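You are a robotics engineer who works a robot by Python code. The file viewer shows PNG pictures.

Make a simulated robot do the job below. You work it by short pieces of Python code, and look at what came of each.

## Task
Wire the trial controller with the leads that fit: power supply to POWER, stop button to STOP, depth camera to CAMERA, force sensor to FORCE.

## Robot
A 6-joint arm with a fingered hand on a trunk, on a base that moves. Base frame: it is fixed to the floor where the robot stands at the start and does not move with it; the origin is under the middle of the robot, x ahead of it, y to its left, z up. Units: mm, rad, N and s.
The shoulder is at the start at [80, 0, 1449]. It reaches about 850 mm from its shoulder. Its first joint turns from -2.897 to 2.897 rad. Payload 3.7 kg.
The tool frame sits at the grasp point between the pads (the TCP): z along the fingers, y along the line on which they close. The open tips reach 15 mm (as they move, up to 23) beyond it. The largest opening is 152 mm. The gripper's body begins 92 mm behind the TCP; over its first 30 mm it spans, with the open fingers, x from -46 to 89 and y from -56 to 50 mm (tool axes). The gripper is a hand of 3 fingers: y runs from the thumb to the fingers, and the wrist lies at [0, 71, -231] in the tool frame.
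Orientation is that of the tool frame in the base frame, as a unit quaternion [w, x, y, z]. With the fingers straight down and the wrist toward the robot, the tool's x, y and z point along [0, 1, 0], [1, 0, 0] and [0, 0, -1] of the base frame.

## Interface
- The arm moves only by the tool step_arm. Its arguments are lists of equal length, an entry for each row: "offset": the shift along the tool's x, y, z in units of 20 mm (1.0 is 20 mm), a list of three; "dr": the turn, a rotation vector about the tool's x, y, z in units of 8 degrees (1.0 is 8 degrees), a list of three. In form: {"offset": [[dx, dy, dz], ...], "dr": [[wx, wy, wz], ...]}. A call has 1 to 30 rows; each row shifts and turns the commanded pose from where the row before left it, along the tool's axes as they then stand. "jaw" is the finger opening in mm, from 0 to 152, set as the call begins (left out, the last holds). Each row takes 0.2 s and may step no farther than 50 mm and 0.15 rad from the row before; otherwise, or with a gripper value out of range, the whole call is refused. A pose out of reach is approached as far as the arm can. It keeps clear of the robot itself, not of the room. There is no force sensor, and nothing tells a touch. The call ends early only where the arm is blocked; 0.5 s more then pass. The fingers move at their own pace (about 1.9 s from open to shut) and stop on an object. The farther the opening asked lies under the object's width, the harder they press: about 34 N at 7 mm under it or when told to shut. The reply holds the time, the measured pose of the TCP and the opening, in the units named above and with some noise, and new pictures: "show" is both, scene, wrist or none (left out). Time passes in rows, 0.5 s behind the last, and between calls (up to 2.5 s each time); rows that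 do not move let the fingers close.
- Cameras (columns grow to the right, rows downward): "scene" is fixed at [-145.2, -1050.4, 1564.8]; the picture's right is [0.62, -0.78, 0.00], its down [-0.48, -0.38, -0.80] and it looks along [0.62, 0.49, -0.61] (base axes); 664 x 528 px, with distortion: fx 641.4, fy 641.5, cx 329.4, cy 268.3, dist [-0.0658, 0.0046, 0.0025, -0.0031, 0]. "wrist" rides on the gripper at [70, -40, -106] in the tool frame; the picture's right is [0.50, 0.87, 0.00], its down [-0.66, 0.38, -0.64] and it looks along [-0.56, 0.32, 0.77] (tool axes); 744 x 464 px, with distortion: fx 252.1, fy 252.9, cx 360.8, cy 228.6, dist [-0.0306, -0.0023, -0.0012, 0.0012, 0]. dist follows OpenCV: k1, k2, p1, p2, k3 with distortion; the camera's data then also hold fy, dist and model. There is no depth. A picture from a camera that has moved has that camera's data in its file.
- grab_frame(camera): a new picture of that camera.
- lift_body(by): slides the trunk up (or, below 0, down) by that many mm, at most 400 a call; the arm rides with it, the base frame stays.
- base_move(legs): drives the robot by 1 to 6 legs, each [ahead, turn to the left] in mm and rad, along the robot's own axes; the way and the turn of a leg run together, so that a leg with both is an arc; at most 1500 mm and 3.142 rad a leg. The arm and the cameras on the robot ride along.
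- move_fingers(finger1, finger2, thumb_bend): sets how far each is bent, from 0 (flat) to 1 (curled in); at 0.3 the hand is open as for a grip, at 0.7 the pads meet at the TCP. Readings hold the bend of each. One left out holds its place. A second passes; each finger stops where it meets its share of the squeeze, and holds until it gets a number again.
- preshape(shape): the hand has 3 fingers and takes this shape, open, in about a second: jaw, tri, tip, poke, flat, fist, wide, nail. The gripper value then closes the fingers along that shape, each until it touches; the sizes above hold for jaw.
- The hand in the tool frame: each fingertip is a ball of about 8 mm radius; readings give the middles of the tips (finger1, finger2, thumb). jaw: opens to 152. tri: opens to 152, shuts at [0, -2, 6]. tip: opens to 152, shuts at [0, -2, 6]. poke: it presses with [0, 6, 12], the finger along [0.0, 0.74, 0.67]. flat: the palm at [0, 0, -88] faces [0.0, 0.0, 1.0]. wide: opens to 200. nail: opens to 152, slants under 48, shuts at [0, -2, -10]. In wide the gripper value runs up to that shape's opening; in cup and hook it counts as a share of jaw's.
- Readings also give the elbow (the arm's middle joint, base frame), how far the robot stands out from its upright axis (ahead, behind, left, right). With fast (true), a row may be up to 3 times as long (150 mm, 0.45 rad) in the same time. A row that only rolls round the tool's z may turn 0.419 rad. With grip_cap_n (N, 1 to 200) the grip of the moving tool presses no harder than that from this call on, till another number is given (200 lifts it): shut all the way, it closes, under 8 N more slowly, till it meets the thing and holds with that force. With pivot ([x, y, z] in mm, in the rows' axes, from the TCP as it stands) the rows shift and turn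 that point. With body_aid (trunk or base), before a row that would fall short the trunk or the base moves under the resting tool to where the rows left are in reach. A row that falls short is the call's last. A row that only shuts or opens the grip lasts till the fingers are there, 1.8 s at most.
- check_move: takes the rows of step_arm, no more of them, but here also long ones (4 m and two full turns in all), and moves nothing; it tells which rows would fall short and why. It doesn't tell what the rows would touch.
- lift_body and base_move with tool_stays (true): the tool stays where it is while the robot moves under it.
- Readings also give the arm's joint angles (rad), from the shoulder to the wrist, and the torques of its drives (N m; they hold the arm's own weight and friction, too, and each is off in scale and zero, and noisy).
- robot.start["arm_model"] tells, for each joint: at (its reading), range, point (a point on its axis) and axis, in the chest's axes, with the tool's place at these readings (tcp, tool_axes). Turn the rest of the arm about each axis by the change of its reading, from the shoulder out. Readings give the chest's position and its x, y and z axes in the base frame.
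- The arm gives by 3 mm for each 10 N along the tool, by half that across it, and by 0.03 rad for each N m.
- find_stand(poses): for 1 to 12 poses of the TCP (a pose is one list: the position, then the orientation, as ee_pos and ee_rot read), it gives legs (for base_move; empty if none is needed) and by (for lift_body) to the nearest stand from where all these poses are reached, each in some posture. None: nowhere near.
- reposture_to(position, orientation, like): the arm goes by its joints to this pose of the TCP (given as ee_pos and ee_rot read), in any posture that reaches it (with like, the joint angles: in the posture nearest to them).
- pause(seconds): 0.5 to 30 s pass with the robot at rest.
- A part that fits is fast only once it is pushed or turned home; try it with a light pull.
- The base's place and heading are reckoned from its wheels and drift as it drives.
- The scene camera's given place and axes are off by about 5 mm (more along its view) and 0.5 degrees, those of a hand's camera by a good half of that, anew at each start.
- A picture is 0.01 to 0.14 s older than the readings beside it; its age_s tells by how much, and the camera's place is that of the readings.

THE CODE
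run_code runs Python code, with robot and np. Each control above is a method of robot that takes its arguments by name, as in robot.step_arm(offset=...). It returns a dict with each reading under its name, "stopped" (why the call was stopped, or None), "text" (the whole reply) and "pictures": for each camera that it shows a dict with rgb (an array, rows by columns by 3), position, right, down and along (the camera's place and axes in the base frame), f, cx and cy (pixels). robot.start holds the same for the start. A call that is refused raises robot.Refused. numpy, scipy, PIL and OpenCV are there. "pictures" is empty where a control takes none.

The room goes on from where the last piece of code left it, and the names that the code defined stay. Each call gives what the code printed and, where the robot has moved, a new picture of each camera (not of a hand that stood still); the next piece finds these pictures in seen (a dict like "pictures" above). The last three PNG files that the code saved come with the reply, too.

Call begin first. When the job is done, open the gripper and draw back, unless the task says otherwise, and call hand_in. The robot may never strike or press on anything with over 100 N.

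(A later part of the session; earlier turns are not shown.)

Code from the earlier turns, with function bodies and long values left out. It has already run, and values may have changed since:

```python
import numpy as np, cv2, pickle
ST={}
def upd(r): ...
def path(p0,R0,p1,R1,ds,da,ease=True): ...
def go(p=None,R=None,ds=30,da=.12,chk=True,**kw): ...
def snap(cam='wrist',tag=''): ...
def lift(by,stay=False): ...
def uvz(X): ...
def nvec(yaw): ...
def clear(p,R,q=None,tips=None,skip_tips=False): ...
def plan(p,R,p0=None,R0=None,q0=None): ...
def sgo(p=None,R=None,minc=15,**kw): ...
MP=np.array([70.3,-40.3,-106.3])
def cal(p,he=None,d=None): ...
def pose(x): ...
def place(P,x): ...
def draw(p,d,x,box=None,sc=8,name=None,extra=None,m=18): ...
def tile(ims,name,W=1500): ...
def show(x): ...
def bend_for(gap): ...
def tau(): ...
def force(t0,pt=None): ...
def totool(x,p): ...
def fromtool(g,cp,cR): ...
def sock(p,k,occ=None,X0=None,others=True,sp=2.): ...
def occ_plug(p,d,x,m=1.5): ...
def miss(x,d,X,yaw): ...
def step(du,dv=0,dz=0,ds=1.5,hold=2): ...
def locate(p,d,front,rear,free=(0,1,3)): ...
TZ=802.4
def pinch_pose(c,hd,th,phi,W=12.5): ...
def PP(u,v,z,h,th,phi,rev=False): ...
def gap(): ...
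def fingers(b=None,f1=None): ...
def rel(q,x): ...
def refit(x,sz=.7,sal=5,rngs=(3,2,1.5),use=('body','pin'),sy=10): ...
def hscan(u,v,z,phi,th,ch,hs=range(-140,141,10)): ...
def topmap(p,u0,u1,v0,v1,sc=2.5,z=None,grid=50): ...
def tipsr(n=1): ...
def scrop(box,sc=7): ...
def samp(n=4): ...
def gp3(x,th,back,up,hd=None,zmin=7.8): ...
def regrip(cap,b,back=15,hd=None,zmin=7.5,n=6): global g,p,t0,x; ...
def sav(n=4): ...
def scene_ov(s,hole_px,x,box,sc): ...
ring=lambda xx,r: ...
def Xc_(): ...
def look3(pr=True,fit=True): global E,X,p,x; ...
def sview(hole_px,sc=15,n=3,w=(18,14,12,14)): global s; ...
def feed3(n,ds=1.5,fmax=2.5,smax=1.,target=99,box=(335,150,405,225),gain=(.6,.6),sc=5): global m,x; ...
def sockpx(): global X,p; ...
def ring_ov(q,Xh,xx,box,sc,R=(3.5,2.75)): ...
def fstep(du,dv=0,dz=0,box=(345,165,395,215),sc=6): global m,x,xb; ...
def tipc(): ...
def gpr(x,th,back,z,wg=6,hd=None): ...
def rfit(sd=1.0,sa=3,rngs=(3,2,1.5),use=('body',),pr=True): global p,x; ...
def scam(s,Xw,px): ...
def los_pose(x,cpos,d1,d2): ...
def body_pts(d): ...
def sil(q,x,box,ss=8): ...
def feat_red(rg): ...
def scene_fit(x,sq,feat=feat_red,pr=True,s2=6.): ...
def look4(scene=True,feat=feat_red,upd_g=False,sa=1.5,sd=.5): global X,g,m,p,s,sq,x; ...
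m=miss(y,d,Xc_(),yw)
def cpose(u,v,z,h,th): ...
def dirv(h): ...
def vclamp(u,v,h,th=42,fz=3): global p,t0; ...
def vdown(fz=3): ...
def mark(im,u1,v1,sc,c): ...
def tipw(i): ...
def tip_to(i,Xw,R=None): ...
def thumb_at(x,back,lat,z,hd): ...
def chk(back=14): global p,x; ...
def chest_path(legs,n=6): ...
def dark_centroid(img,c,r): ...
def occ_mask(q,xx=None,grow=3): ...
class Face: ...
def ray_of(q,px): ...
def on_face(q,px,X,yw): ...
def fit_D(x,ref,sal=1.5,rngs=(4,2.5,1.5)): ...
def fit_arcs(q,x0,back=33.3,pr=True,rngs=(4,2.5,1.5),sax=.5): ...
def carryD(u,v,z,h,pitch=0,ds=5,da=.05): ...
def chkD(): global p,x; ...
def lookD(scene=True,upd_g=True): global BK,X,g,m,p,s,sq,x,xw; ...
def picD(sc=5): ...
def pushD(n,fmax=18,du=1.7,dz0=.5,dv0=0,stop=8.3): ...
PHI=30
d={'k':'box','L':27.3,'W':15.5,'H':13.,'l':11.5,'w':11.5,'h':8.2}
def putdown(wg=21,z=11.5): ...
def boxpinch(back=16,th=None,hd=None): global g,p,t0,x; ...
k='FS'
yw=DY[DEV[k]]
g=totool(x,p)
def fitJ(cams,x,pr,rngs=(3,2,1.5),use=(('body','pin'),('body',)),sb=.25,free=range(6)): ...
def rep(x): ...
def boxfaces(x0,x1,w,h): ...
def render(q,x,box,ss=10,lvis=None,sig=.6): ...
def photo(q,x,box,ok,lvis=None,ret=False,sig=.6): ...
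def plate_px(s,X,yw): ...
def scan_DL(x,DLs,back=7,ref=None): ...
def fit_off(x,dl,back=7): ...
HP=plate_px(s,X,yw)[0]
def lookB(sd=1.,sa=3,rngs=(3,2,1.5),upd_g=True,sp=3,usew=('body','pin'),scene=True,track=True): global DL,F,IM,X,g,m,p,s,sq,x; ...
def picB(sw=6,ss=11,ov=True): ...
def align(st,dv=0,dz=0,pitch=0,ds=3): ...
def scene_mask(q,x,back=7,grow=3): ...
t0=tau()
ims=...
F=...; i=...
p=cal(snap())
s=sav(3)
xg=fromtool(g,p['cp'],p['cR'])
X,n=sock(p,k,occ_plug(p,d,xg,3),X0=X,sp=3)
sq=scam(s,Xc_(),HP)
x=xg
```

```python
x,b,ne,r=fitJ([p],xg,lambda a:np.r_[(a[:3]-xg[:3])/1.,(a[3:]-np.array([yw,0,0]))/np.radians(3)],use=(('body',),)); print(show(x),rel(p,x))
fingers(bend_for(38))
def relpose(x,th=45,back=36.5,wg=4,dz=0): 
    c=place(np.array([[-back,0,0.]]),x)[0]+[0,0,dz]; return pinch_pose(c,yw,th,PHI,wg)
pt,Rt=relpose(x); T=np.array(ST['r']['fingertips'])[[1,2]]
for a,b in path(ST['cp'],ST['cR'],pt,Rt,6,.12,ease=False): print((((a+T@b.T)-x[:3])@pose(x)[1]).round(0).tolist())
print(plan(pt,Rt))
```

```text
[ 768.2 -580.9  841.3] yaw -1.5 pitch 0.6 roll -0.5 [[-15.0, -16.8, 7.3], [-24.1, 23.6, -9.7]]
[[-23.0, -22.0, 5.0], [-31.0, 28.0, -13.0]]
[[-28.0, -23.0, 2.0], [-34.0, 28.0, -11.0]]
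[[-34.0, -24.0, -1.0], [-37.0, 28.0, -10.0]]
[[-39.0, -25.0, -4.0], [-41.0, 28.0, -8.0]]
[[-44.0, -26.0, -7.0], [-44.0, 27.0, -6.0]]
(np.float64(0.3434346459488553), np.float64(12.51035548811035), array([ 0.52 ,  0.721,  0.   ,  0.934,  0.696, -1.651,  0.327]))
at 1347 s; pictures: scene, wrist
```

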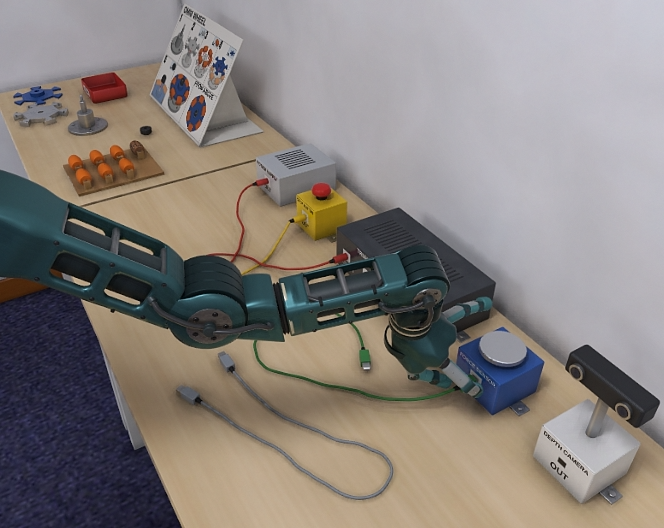

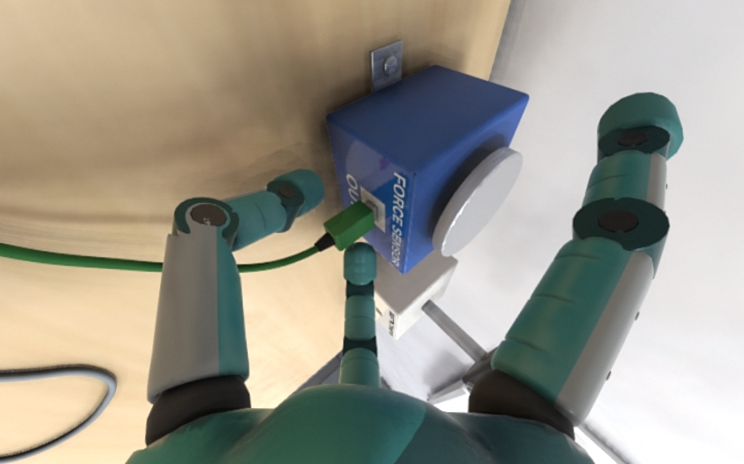

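```python
sgo(pt,Rt,ds=4,da=.05,minc=3,hold=2); fingers(bend_for(15)); t0=tau()
def lookS(sd=2.,sa=2):
    "plug standing in a socket"
    global p,x,X,s,sq,F,m
    p=cal(snap()); xg=x.copy(); F=force(t0)
    x,b,ne,r=fitJ([p],xg,lambda a:np.r_[(a[:3]-xg[:3])/sd,(a[3:]-np.array([yw,0,0]))/np.radians(sa)],use=(('body',),),rngs=(4,2.5,1.5))
    X,n=sock(p,k,occ_plug(p,d,x,2.5),X0=X+(x[:3]-xg[:3])*.5,sp=3); s=sav(2); sq=scam(s,Xc_(),HP)
    v=X-p['position']; v/=np.linalg.norm(v); m0=miss(x,d,X,yw); vl=np.array([v@nvec(yw),v@np.cross([0,0,1],nvec(yw)),v[2]]); dl=-(m0[1:]@vl[1:])/(vl[1:]@vl[1:]); m=m0+dl*vl
    print('depth %.1f'%m[0],'resid',m[1:].round(1),'dl %.1f'%dl,'ypr %.1f %.1f %.1f'%(np.degrees(x[3]-yw),np.degrees(x[4]),np.degrees(x[5])),'F',F,'gap',gap(),n[0],ne,rel(p,x))
lookS(); tile(picB()+picB(ov=False),'a.png')
```

```text
depth 7.2 resid [ 0.3 -0.2] dl 1.0 ypr -0.3 0.2 -0.4 F [0. 0. 0.] gap 15.6 [8, 7, 5, 12] [[53]] [[-38.9, -15.4, -3.2], [-38.9, 16.2, -2.8]]
at 1351 s; pictures: scene, wrist, a.png
```

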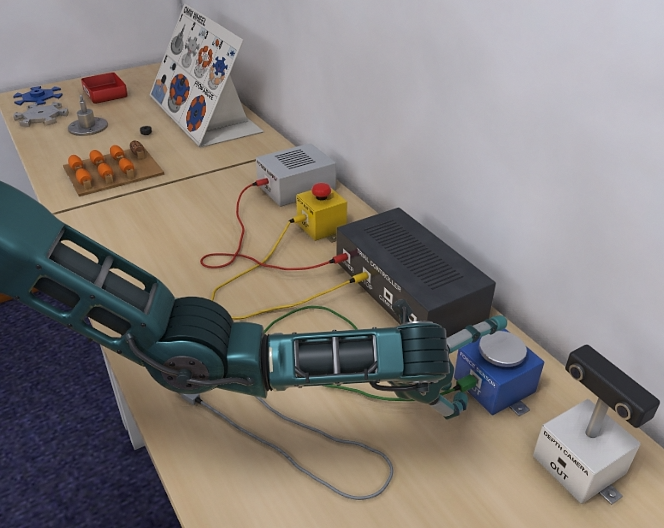

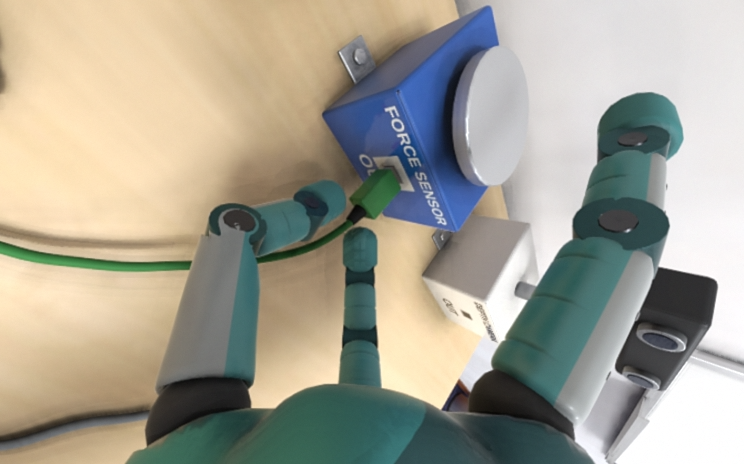

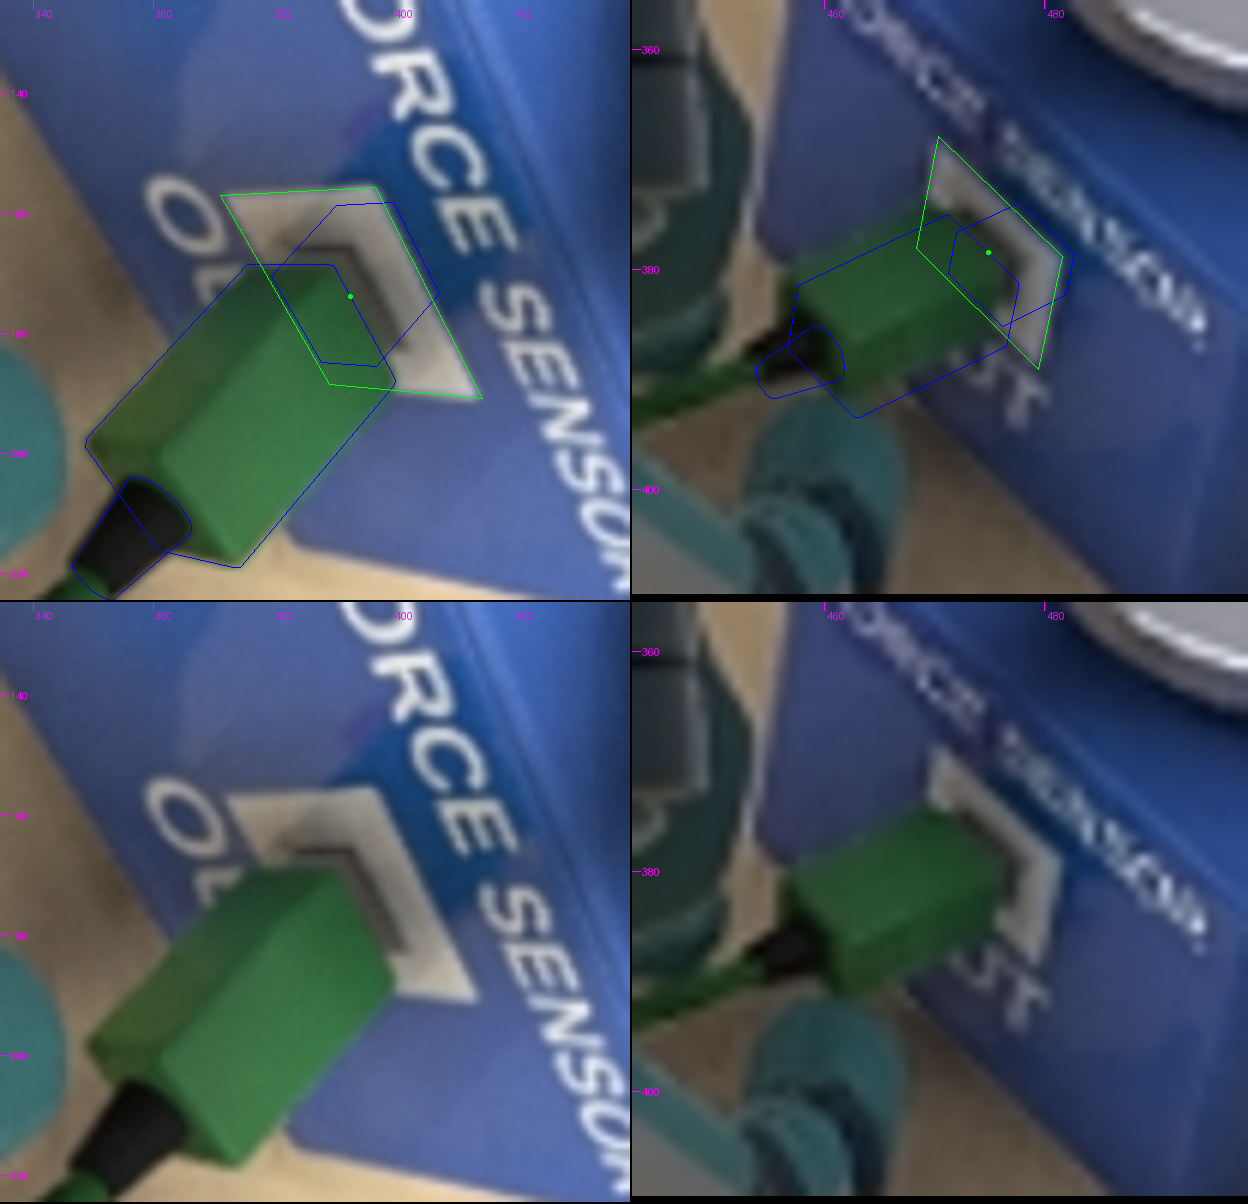

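```python
go(ST['cp']+[0,0,-.7]+nvec(yw)*1.,ds=1,hold=1,grip_cap_n=12); fingers(.73); upd(robot.pause(seconds=1)); print(tipsr()); lookS(); ims=picB(3.5,6,False)
if 1<gap()<6:
  for i in range(5):
    step(1.7,0,.35,ds=1); x[:3]+=nvec(yw)*(1.2 if F[0]<-2 else .3); lookS(); ims+=picB(3.5,6,False)
    if F[0]<-12 or gap()>7: break
tile(ims,'a.png')
```

```text
([(114.2, 0.0, -12.4), (14.0, -0.6, 6.1), (6.7, -0.4, 5.4)], [0.02, 0.67, 0.71])
depth 7.0 resid [-0.1  0.1] dl 1.1 ypr 0.7 -0.6 -0.2 F [-1.9  1.  -1.4] gap 2.2 [8, 7, 6, 12] [[38]] [[-36.7, -9.8, -2.7], [-35.1, 8.1, -0.2]]
depth 7.1 resid [-0.1  0.1] dl 1.7 ypr 0.9 -0.6 -0.0 F [-3.2  0.9 -1.8] gap 2.4 [8, 7, 6, 12] [[39]] [[-36.2, -9.6, -3.2], [-34.3, 8.3, 0.7]]
depth 7.0 resid [-0.1  0.1] dl 1.0 ypr 1.3 -0.4 -0.0 F [-5.9  2.2 -1.3] gap 2.8 [8, 7, 7, 12] [[37]] [[-35.9, -10.3, -3.7], [-33.9, 7.6, 2.0]]
depth 6.9 resid [ 0. -0.] dl 0.9 ypr 1.4 -0.4 -0.0 F [-9.8  1.9 -0.3] gap 3.1 [7, 7, 7, 12] [[40]] [[-35.6, -10.0, -3.7], [-34.5, 8.2, 1.9]]
depth 7.0 resid [ 0.1 -0.1] dl 0.6 ypr 1.4 -0.5 -0.1 F [-10.1   1.   -1.7] gap 2.7 [7, 7, 6, 12] [[36]] [[-35.1, -10.6, -3.2], [-33.5, 7.3, 2.0]]
depth 8.4 resid [ 0. -0.] dl 1.4 ypr 1.7 -0.6 -0.0 F [-11.5   2.6  -0.9] gap 2.2 [7, 6, 5, 12] [[35]] [[-35.2, -10.3, -3.2], [-32.0, 6.8, 2.0]]
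at 1359 s; pictures: scene, wrist, a.png
```

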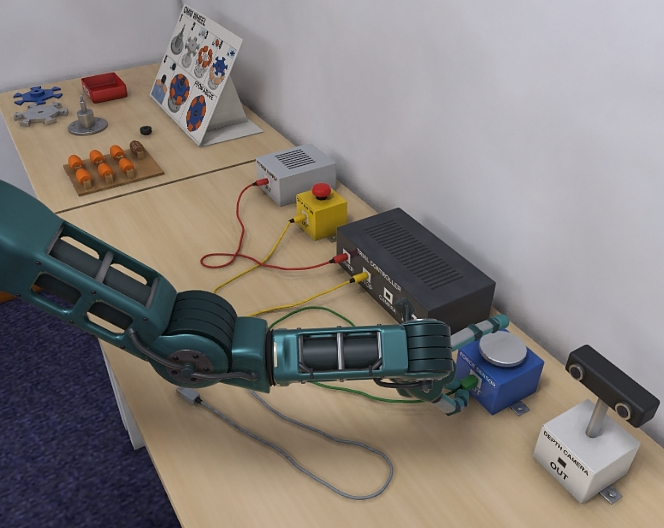

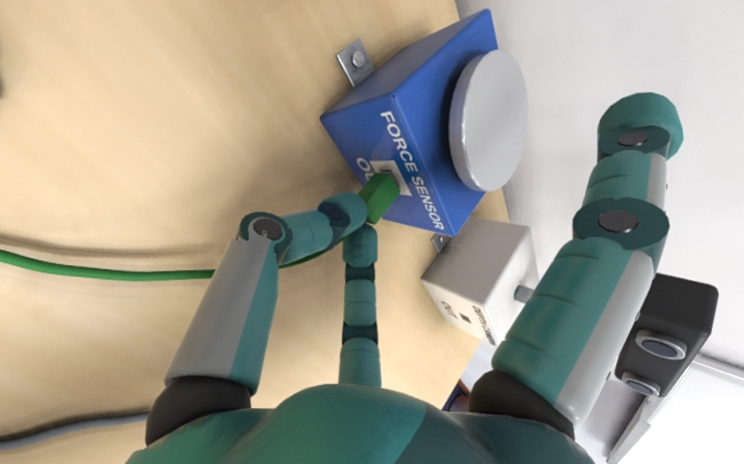

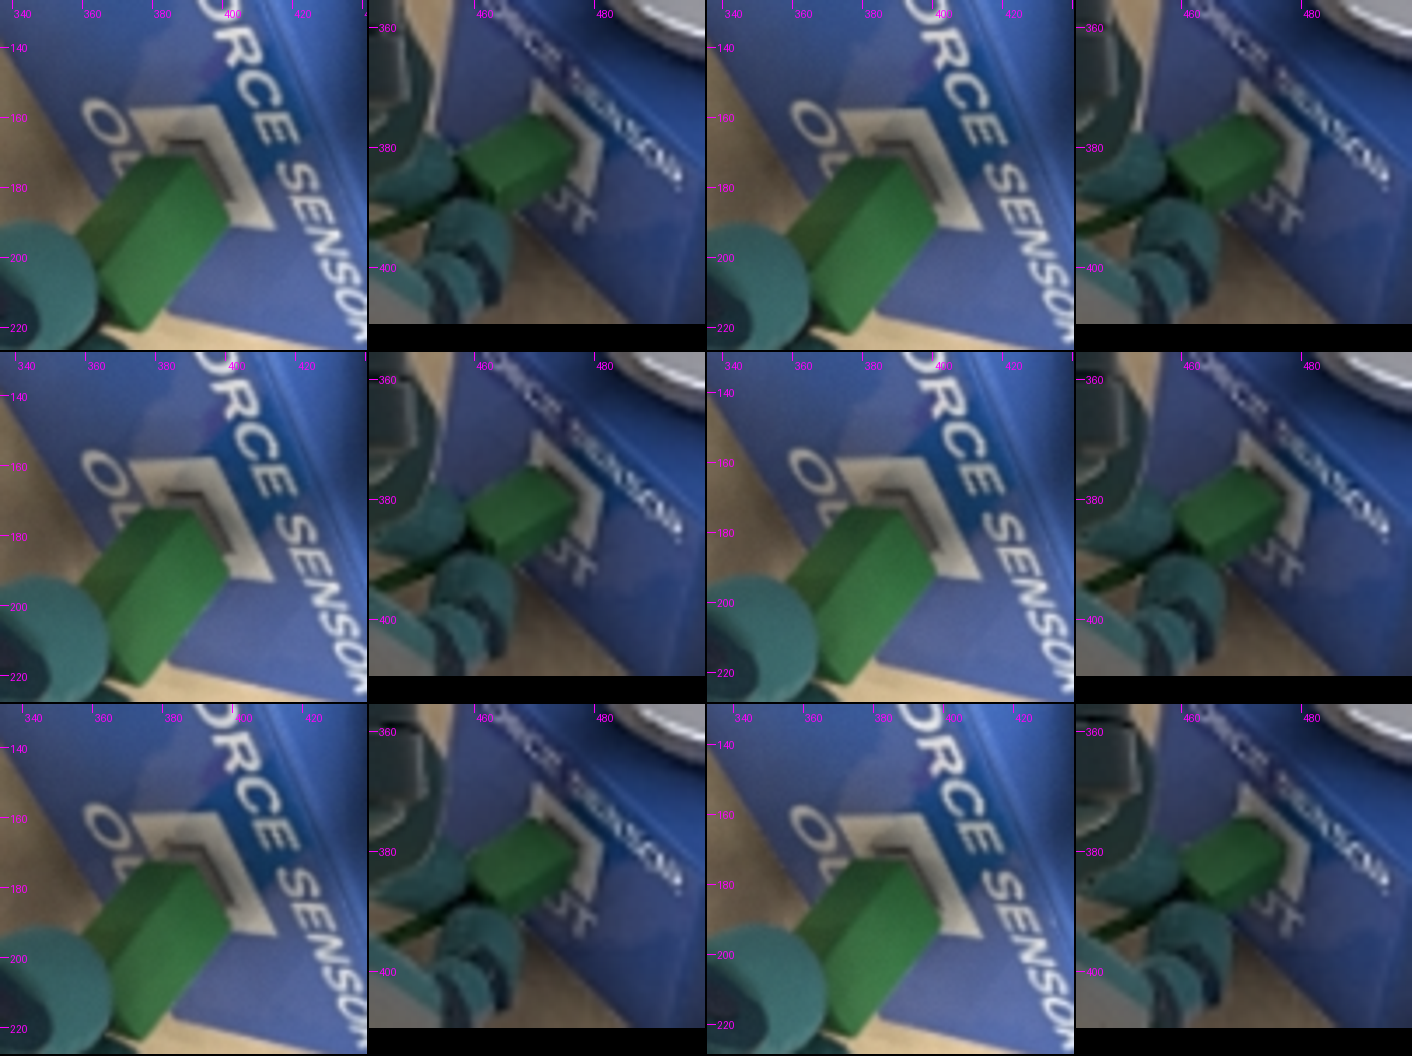

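```python
ims=[]
for i in range(6):
    step(1.6,np.clip(F[1]*.15,-.4,.4),.3,ds=1); x[:3]+=nvec(yw)*1.3; lookS(); ims+=picB(3.5,6,False)
    if F[0]<-20 or gap()>7 or gap()<.3: break
tile(ims,'a.png')
```

```text
depth 10.9 resid [-0.3  0.2] dl -1.2 ypr 1.1 -0.8 0.0 F [-11.3   1.9  -0.2] gap 2.2 [7, 5, 0, 12] [[38]] [[-35.1, -10.4, -3.2], [-32.1, 6.8, 2.1]]
depth 10.5 resid [-0.  0.] dl 1.9 ypr 1.0 -0.7 -0.0 F [-11.5   2.2  -0.9] gap 2.2 [7, 5, 5, 13] [[35]] [[-35.0, -10.3, -3.1], [-32.0, 6.9, 2.2]]
depth 11.3 resid [-0.4  0.2] dl -2.1 ypr -0.0 -0.3 -0.1 F [-15.7   2.9  -0.4] gap 2.7 [7, 6, 0, 12] [[36]] [[-34.5, -10.1, -2.9], [-33.8, 7.5, 3.2]]
depth 11.1 resid [-0.1  0.1] dl 0.9 ypr -0.4 0.2 -0.0 F [-16.7   3.2  -0.3] gap 3.4 [7, 5, 5, 13] [[33]] [[-34.0, -10.1, -2.4], [-32.1, 8.6, 2.7]]
depth 11.6 resid [-0.5  0.4] dl -2.4 ypr -0.8 0.4 -0.1 F [-18.    2.8  -1.7] gap 3.4 [7, 6, 0, 12] [[32]] [[-33.7, -10.0, -2.2], [-31.8, 8.7, 2.9]]
depth 11.2 resid [-0.2  0.2] dl 1.6 ypr -1.1 0.4 0.0 F [-21.8   3.2  -2.6] gap 3.4 [7, 5, 5, 14] [[30]] [[-33.4, -10.1, -2.1], [-31.6, 8.6, 3.0]]
at 1364 s; pictures: scene, wrist, a.png
```

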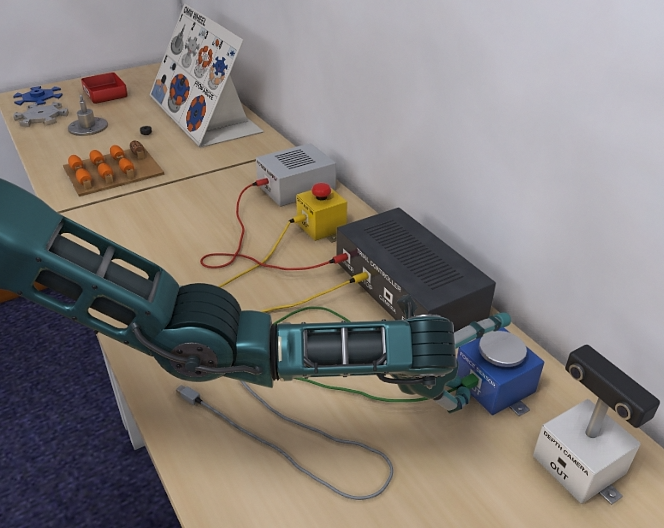

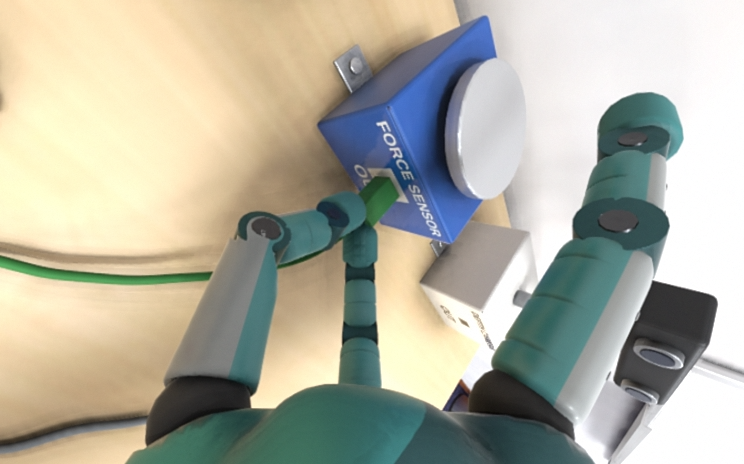

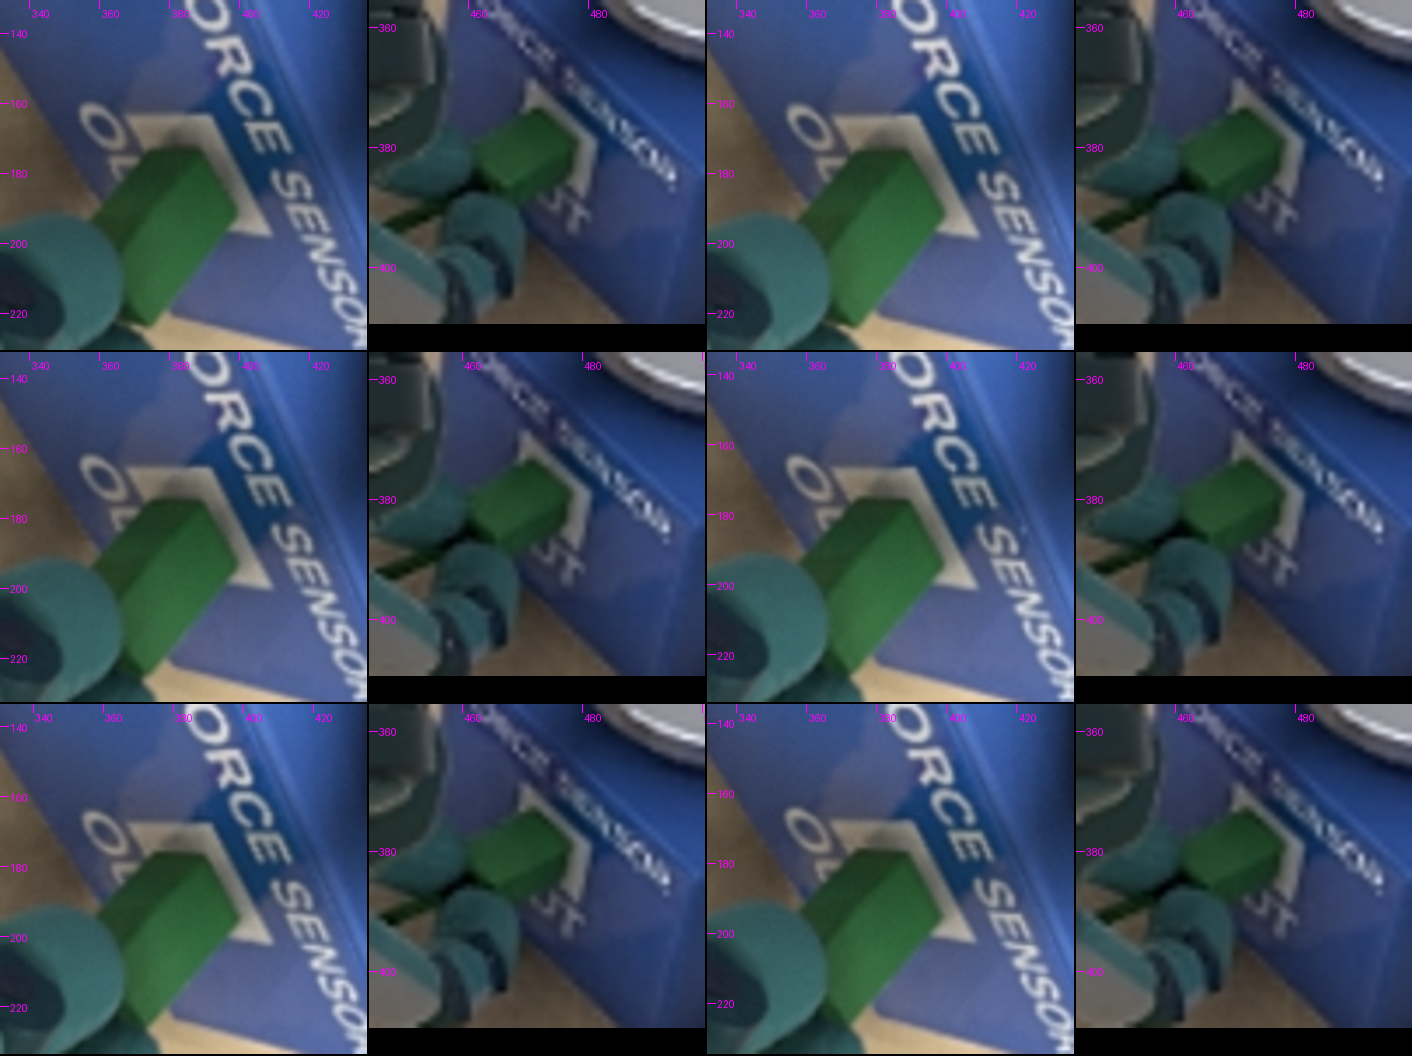

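```python
def unload(pull=3.,nmax=14):
    global x,X
    ims=[]
    for i in range(nmax):
        F_=force(t0); st=1.7 if F_[0]<-3 else 1.2
        step(-st,np.clip(F_[1]*.1,-.3,.3)-.2*(F_[0]<-12),-.3 if F_[0]<-3 else np.clip(F_[2]*.15,-.3,.3),ds=1); x[:3]-=nvec(yw)*st*.8; X=X-nvec(yw)*st*.8
        F_=force(t0)
        if i%3==2 or F_[0]>-2: lookS()
        if F_[0]>pull or (F_[0]>1 and np.mean(np.array(rel(p,x))[:,0])<-39): break
unload(); tile(picB(4,7,False),'a.png')
```

```text
depth 11.7 resid [-0.5  0.3] dl -1.5 ypr -0.7 0.3 -0.1 F [-12.9   1.2  -1.4] gap 2.3 [7, 6, 0, 12] [[28]] [[-34.4, -9.7, -2.0], [-32.0, 7.9, 2.7]]
depth 11.6 resid [-0.4  0.3] dl -1.0 ypr -0.5 0.3 -0.1 F [-5.8  0.8  0.2] gap 2.4 [7, 5, 0, 13] [[34]] [[-34.7, -9.8, -2.1], [-32.7, 7.9, 2.3]]
depth 11.5 resid [-0.4  0.2] dl -0.8 ypr -0.6 0.4 -0.1 F [-0.5  0.5 -1. ] gap 2.4 [7, 6, 0, 13] [[37]] [[-35.0, -9.9, -2.1], [-33.0, 7.8, 2.3]]
depth 11.5 resid [-0.4  0.3] dl -0.6 ypr -0.7 0.4 -0.1 F [-0.5  0.3 -0.1] gap 2.4 [7, 6, 0, 13] [[31]] [[-35.1, -10.0, -2.1], [-33.1, 7.8, 2.3]]
depth 11.3 resid [-0.4  0.2] dl -0.5 ypr -0.8 0.4 -0.1 F [2.3 0.7 1.5] gap 2.4 [8, 6, 0, 13] [[31]] [[-35.7, -10.0, -2.2], [-33.7, 7.7, 2.2]]
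depth 11.3 resid [-0.3  0.2] dl -0.1 ypr -1.3 -0.0 -0.2 F [ 5.3  0.3 -0.7] gap 2.4 [8, 6, 0, 13] [[34]] [[-36.4, -10.2, -2.3], [-34.6, 7.6, 2.2]]
at 1374 s; pictures: scene, wrist, a.png
```

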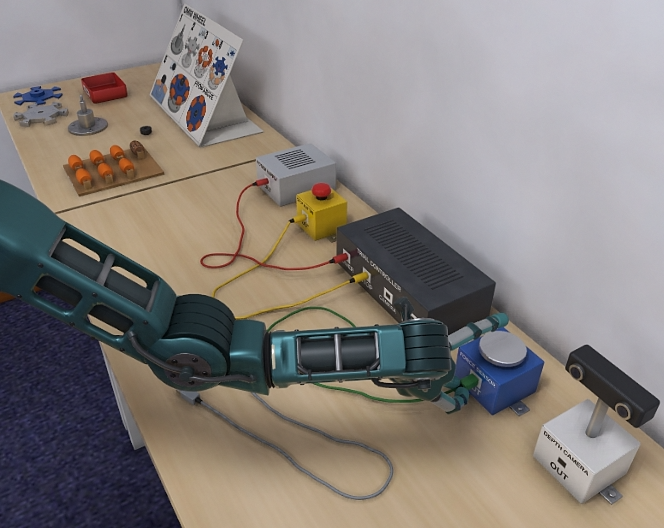

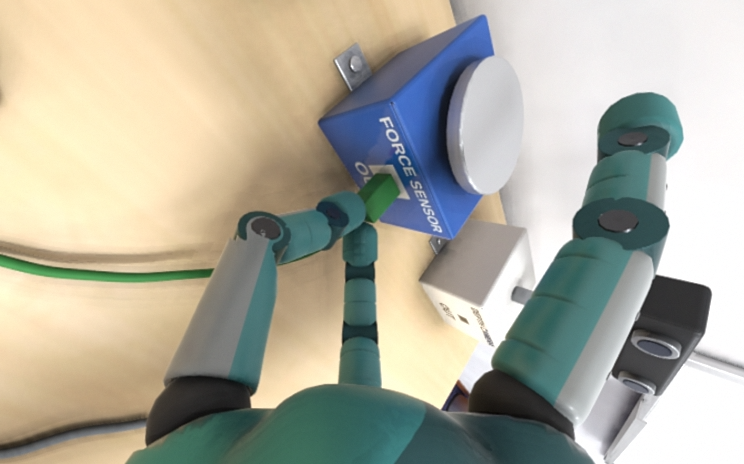

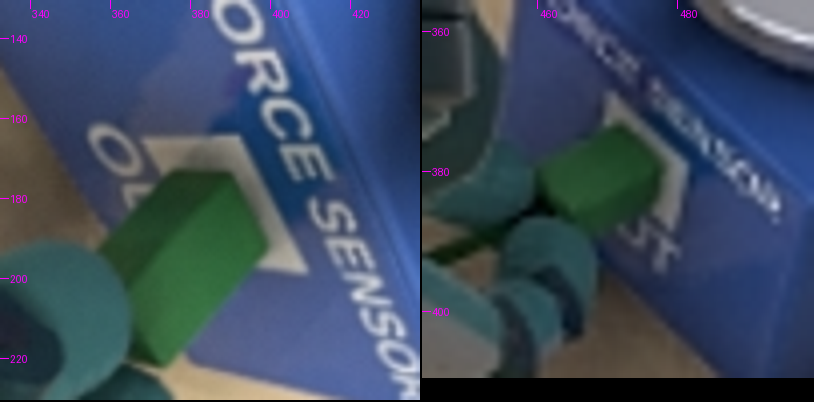

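```python
step(2.5,0,0,ds=1); go(hold=1,grip_cap_n=200); fingers(bend_for(26)); x[:3]+=nvec(yw)*1.5; lookS(); ims=picB(4,7,False); XFS=X.copy()
sgo(ST['cp']+[0,0,22]-nvec(yw)*8,ds=5,minc=5); sgo(ST['cp']+[0,0,20]-nvec(yw)*40,ds=12,minc=5)
sgo(*PP(650,-480,TZ+75,-45,45,30),ds=20,minc=10,hold=2)
s=sav(2); p=cal(snap()); tile(ims+[topmap(s,350,850,-800,0,sc=1.8)],'a.png')
```

```text
depth 11.3 resid [-0.3  0.2] dl -0.8 ypr -1.1 0.1 -0.0 F [ 0.1  0.1 -0.6] gap 28.9 [8, 6, 0, 13] [[54]] [[-40.0, -19.8, -5.3], [-40.8, 25.1, -5.6]]
at 1383 s; pictures: scene, wrist, a.png
```

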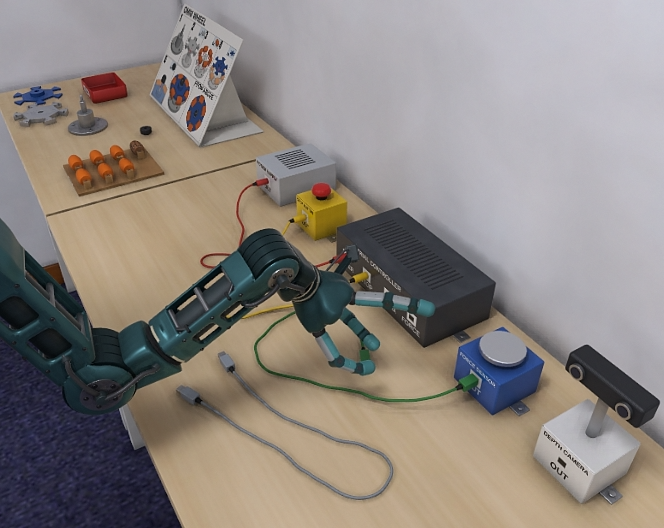

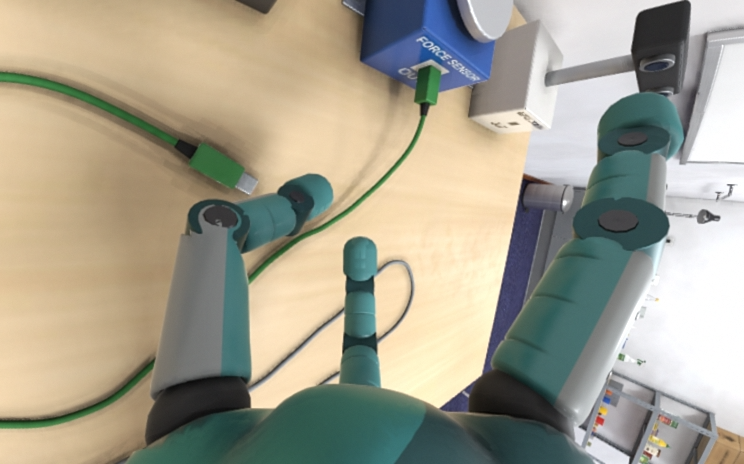

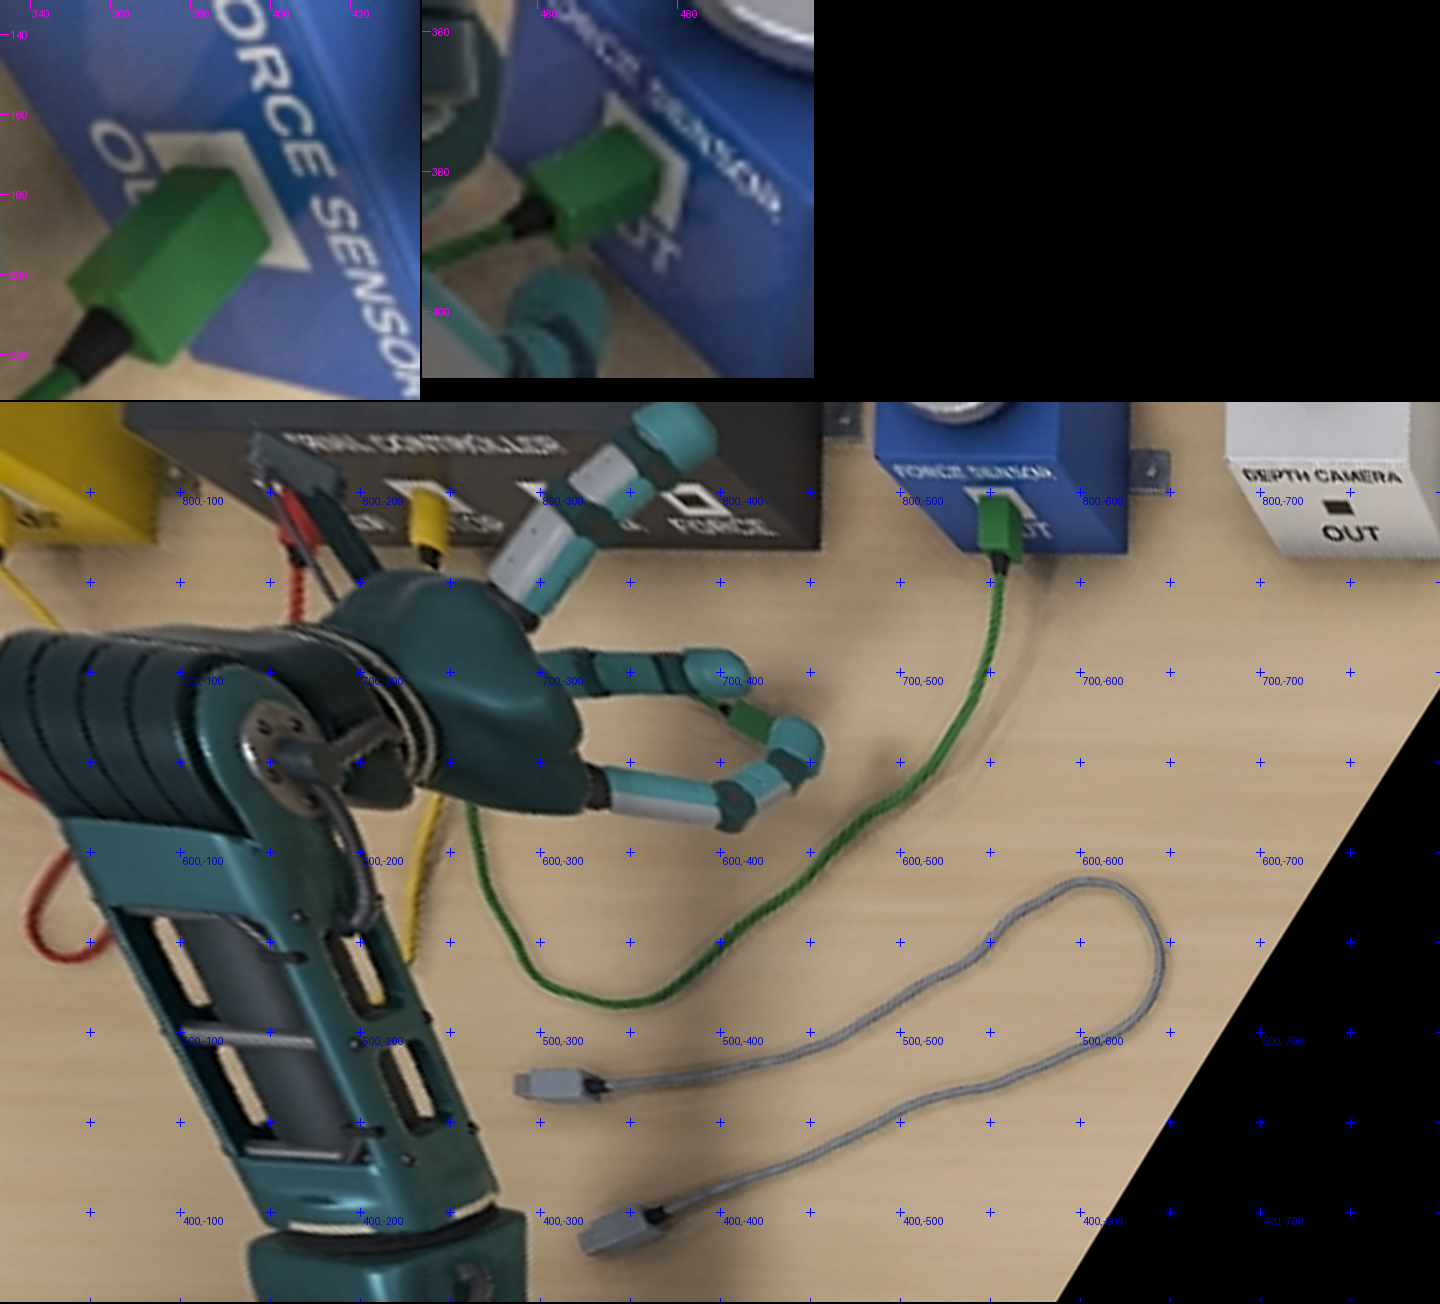

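```python
x=locate(p,d,(237,176),(197,157)); tile([draw(p,d,x,sc=7)],'a.png')
print(uvz(ST['ch'][0]))
for dz in (0,-50,-100,-150,-200):
    ch=(ST['ch'][0]+[0,0,dz],ST['ch'][1]); u_,v_,_=uvz(place(np.array([[-17,0,0.]]),x)[0])
    print(dz,[hscan(u_,v_,812,30,th,ch,hs=range(-140,-79,10)) for th in (35,40,45,50)])
```

```text
fit n [[76, 34]] med res 0.04 px
[ 669.2 -436.8  807.4] yaw -118.0 pitch 0.0 roll 0.0
[  77.1 -357.6 1283.1]
0 ['.#.+# ##', '...+# ##', '....# ##', '....# ##']
-50 ['#..## ##', '.+.## ##', '...## ##', '...+# ##']
-100 ['+.+## ##', '#.+## ##', '...## ##', '...## ##']
-150 ['..### ##', '..### ##', '#.### ##', '..+## ##']
-200 ['..### ##', '..### ##', '..### ##', '..### ##']
at 1383 s; pictures: a.png
```

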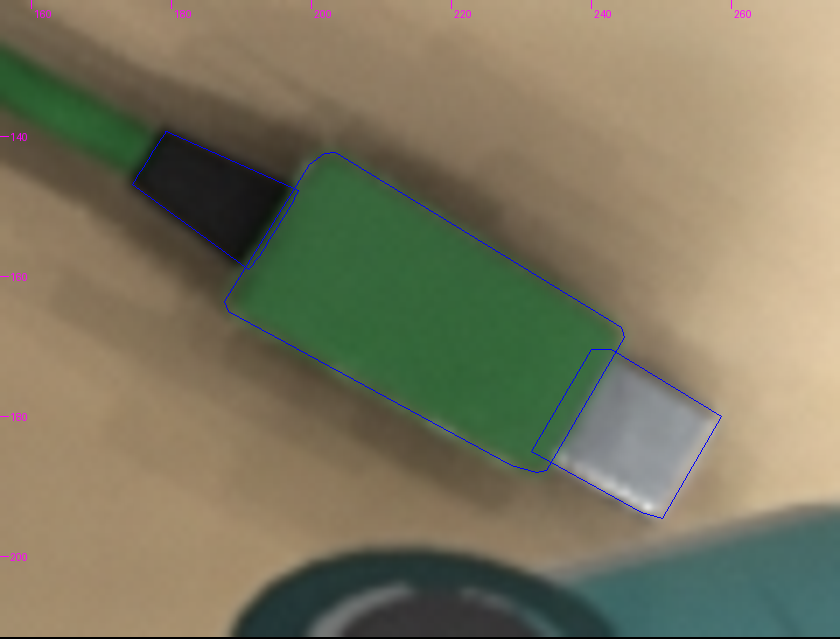

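```python
lift(-80,stay=True); TH=42; HD=-107
fingers(bend_for(25))
pt,Rt=gp3(x,TH,17,40,HD); print(plan(pt,Rt)); pt2,Rt2=gp3(x,TH,17,3,HD); print(plan(pt2,Rt2,pt,Rt,plan(pt,Rt)[2]))
sgo(pt,Rt,ds=12,da=.08,minc=8); sgo(*gp3(x,TH,17,18,HD),ds=6,minc=5,hold=2)
p=cal(snap()); x=refit(x,rngs=(6,4,2,1.5)); t0=tau()
tile([draw(p,d,x,box=(260,130,440,300),sc=5)],'a.png')
```

```text
(np.float64(0.2528226064643384), np.float64(20.870203264237944), array([-0.198,  0.734,  0.   ,  1.269, -0.513, -1.555,  2.738]))
(np.float64(0.20778424978197396), np.float64(-0.9410281256105009), array([-0.198,  0.704,  0.   ,  1.185, -0.517, -1.456,  2.794]))
[ 667.3 -439.5  807.4] yaw -117.3 pitch 0.0 roll 0.0 [41, 30] tips [[-18.5, -20.1, 16.2], [-26.1, 20.7, 16.1]]
at 1391 s; pictures: scene, wrist, a.png
```

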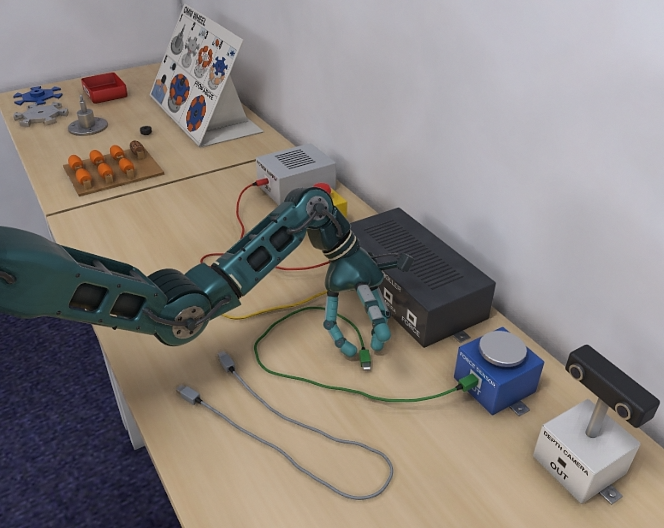

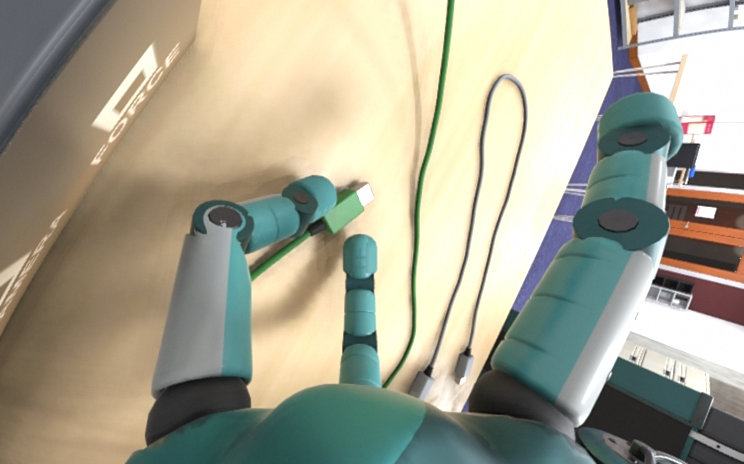

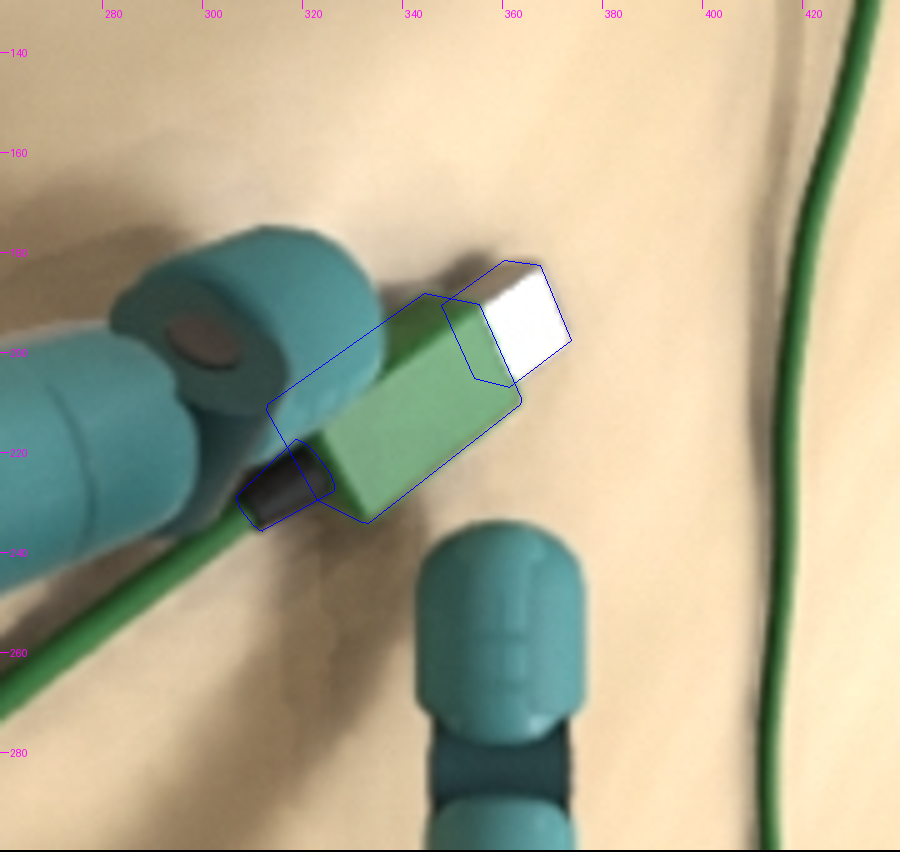

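```python
print(uvz(p['position'])); HD=-110
pt2,Rt2=gp3(x,TH,17,3,HD); print(clear(pt2,Rt2,skip_tips=True),plan(pt2,Rt2), uvz(pt2+Rt2@MP))
assert uvz(pt2+Rt2@MP)[2]>910
ims=[boxpinch(17,TH,HD)]; print(tipsr()); tile(ims,'a.png')
```

```text
[ 758.2 -408.4  944.3]
13.40766137063224 (np.float64(0.1600111267763733), np.float64(-0.9600661737686096), array([-0.193,  0.721,  0.   ,  1.151, -0.537, -1.464,  2.842])) [ 754.3 -412.8  926.8]
[ 667.8 -438.6  807.2] yaw -117.0 pitch 0.0 roll 0.0 [42, 34] tips [[-15.5, -19.3, 8.6], [-20.2, 18.9, 8.6]]
6 [0.  0.4 0.2]
4 [1.1 0.2 3.1]
[-0.6  0.1  1. ]
11.5 [0.9 0.6 2.7]
[ 668.1 -437.5  807.1] yaw -116.9 pitch 0.0 roll 0.0 [10, 17] tips [[-13.4, -13.7, 3.9], [-16.1, 13.7, 2.9]]
([(114.2, 0.0, -12.4), (16.2, -0.1, 6.7), (15.7, -0.5, 7.9)], [0.02, 0.66, 0.67])
at 1399 s; pictures: scene, wrist, a.png
```

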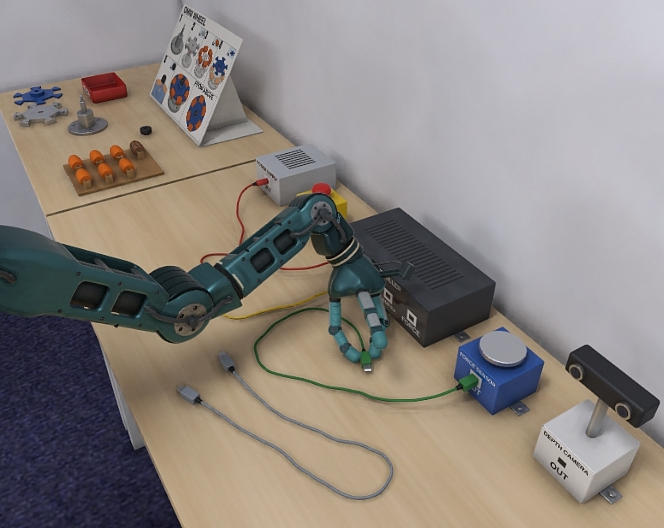

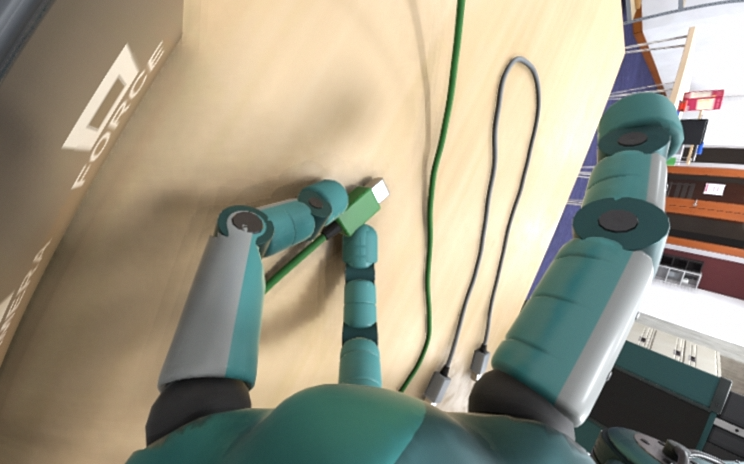

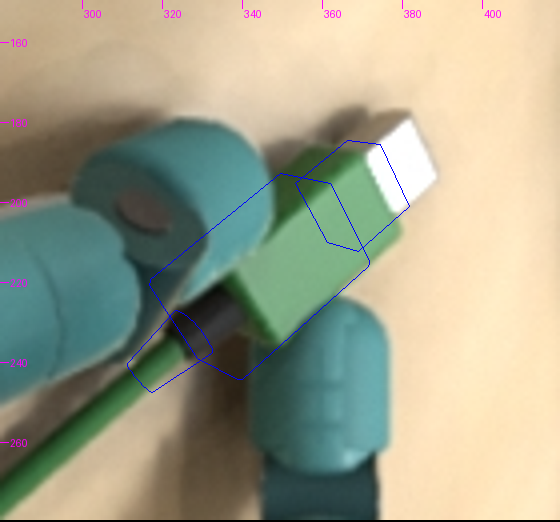

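```python
x[:3]+=nvec(x[3])*7.5; x=refit(x,rngs=(5,3,2,1.5),sz=1); g=totool(x,p); BACK=22
go(ST['cp']+[0,0,5],ds=2,hold=2); ims=[chk(BACK)]; g=totool(x,p)
go(hold=1,grip_cap_n=22); upd(robot.pause(seconds=1)); print(tipsr(),gap()); ims.append(chk(BACK))
tile(ims,'a.png')
```

```text
[ 665.6 -443.7  807.6] yaw -115.9 pitch 0.0 roll 0.0 [28, 32] tips [[-20.3, -14.0, 3.4], [-22.5, 13.4, 2.3]]
[ 665.4 -444.1  812.4] yaw -116.6 pitch -0.6 roll -0.4 [[-20.6, -14.2, 3.3], [-23.1, 13.1, 2.4]] 11.5
([(114.2, 0.0, -12.4), (16.2, -0.1, 6.7), (15.7, -0.5, 7.9)], [0.02, 0.66, 0.67]) 11.5
[ 664.4 -444.4  811.3] yaw -119.3 pitch -4.0 roll -0.3 [[-20.9, -14.5, 3.2], [-24.7, 12.7, 2.0]] 11.5
at 1402 s; pictures: scene, wrist, a.png
```

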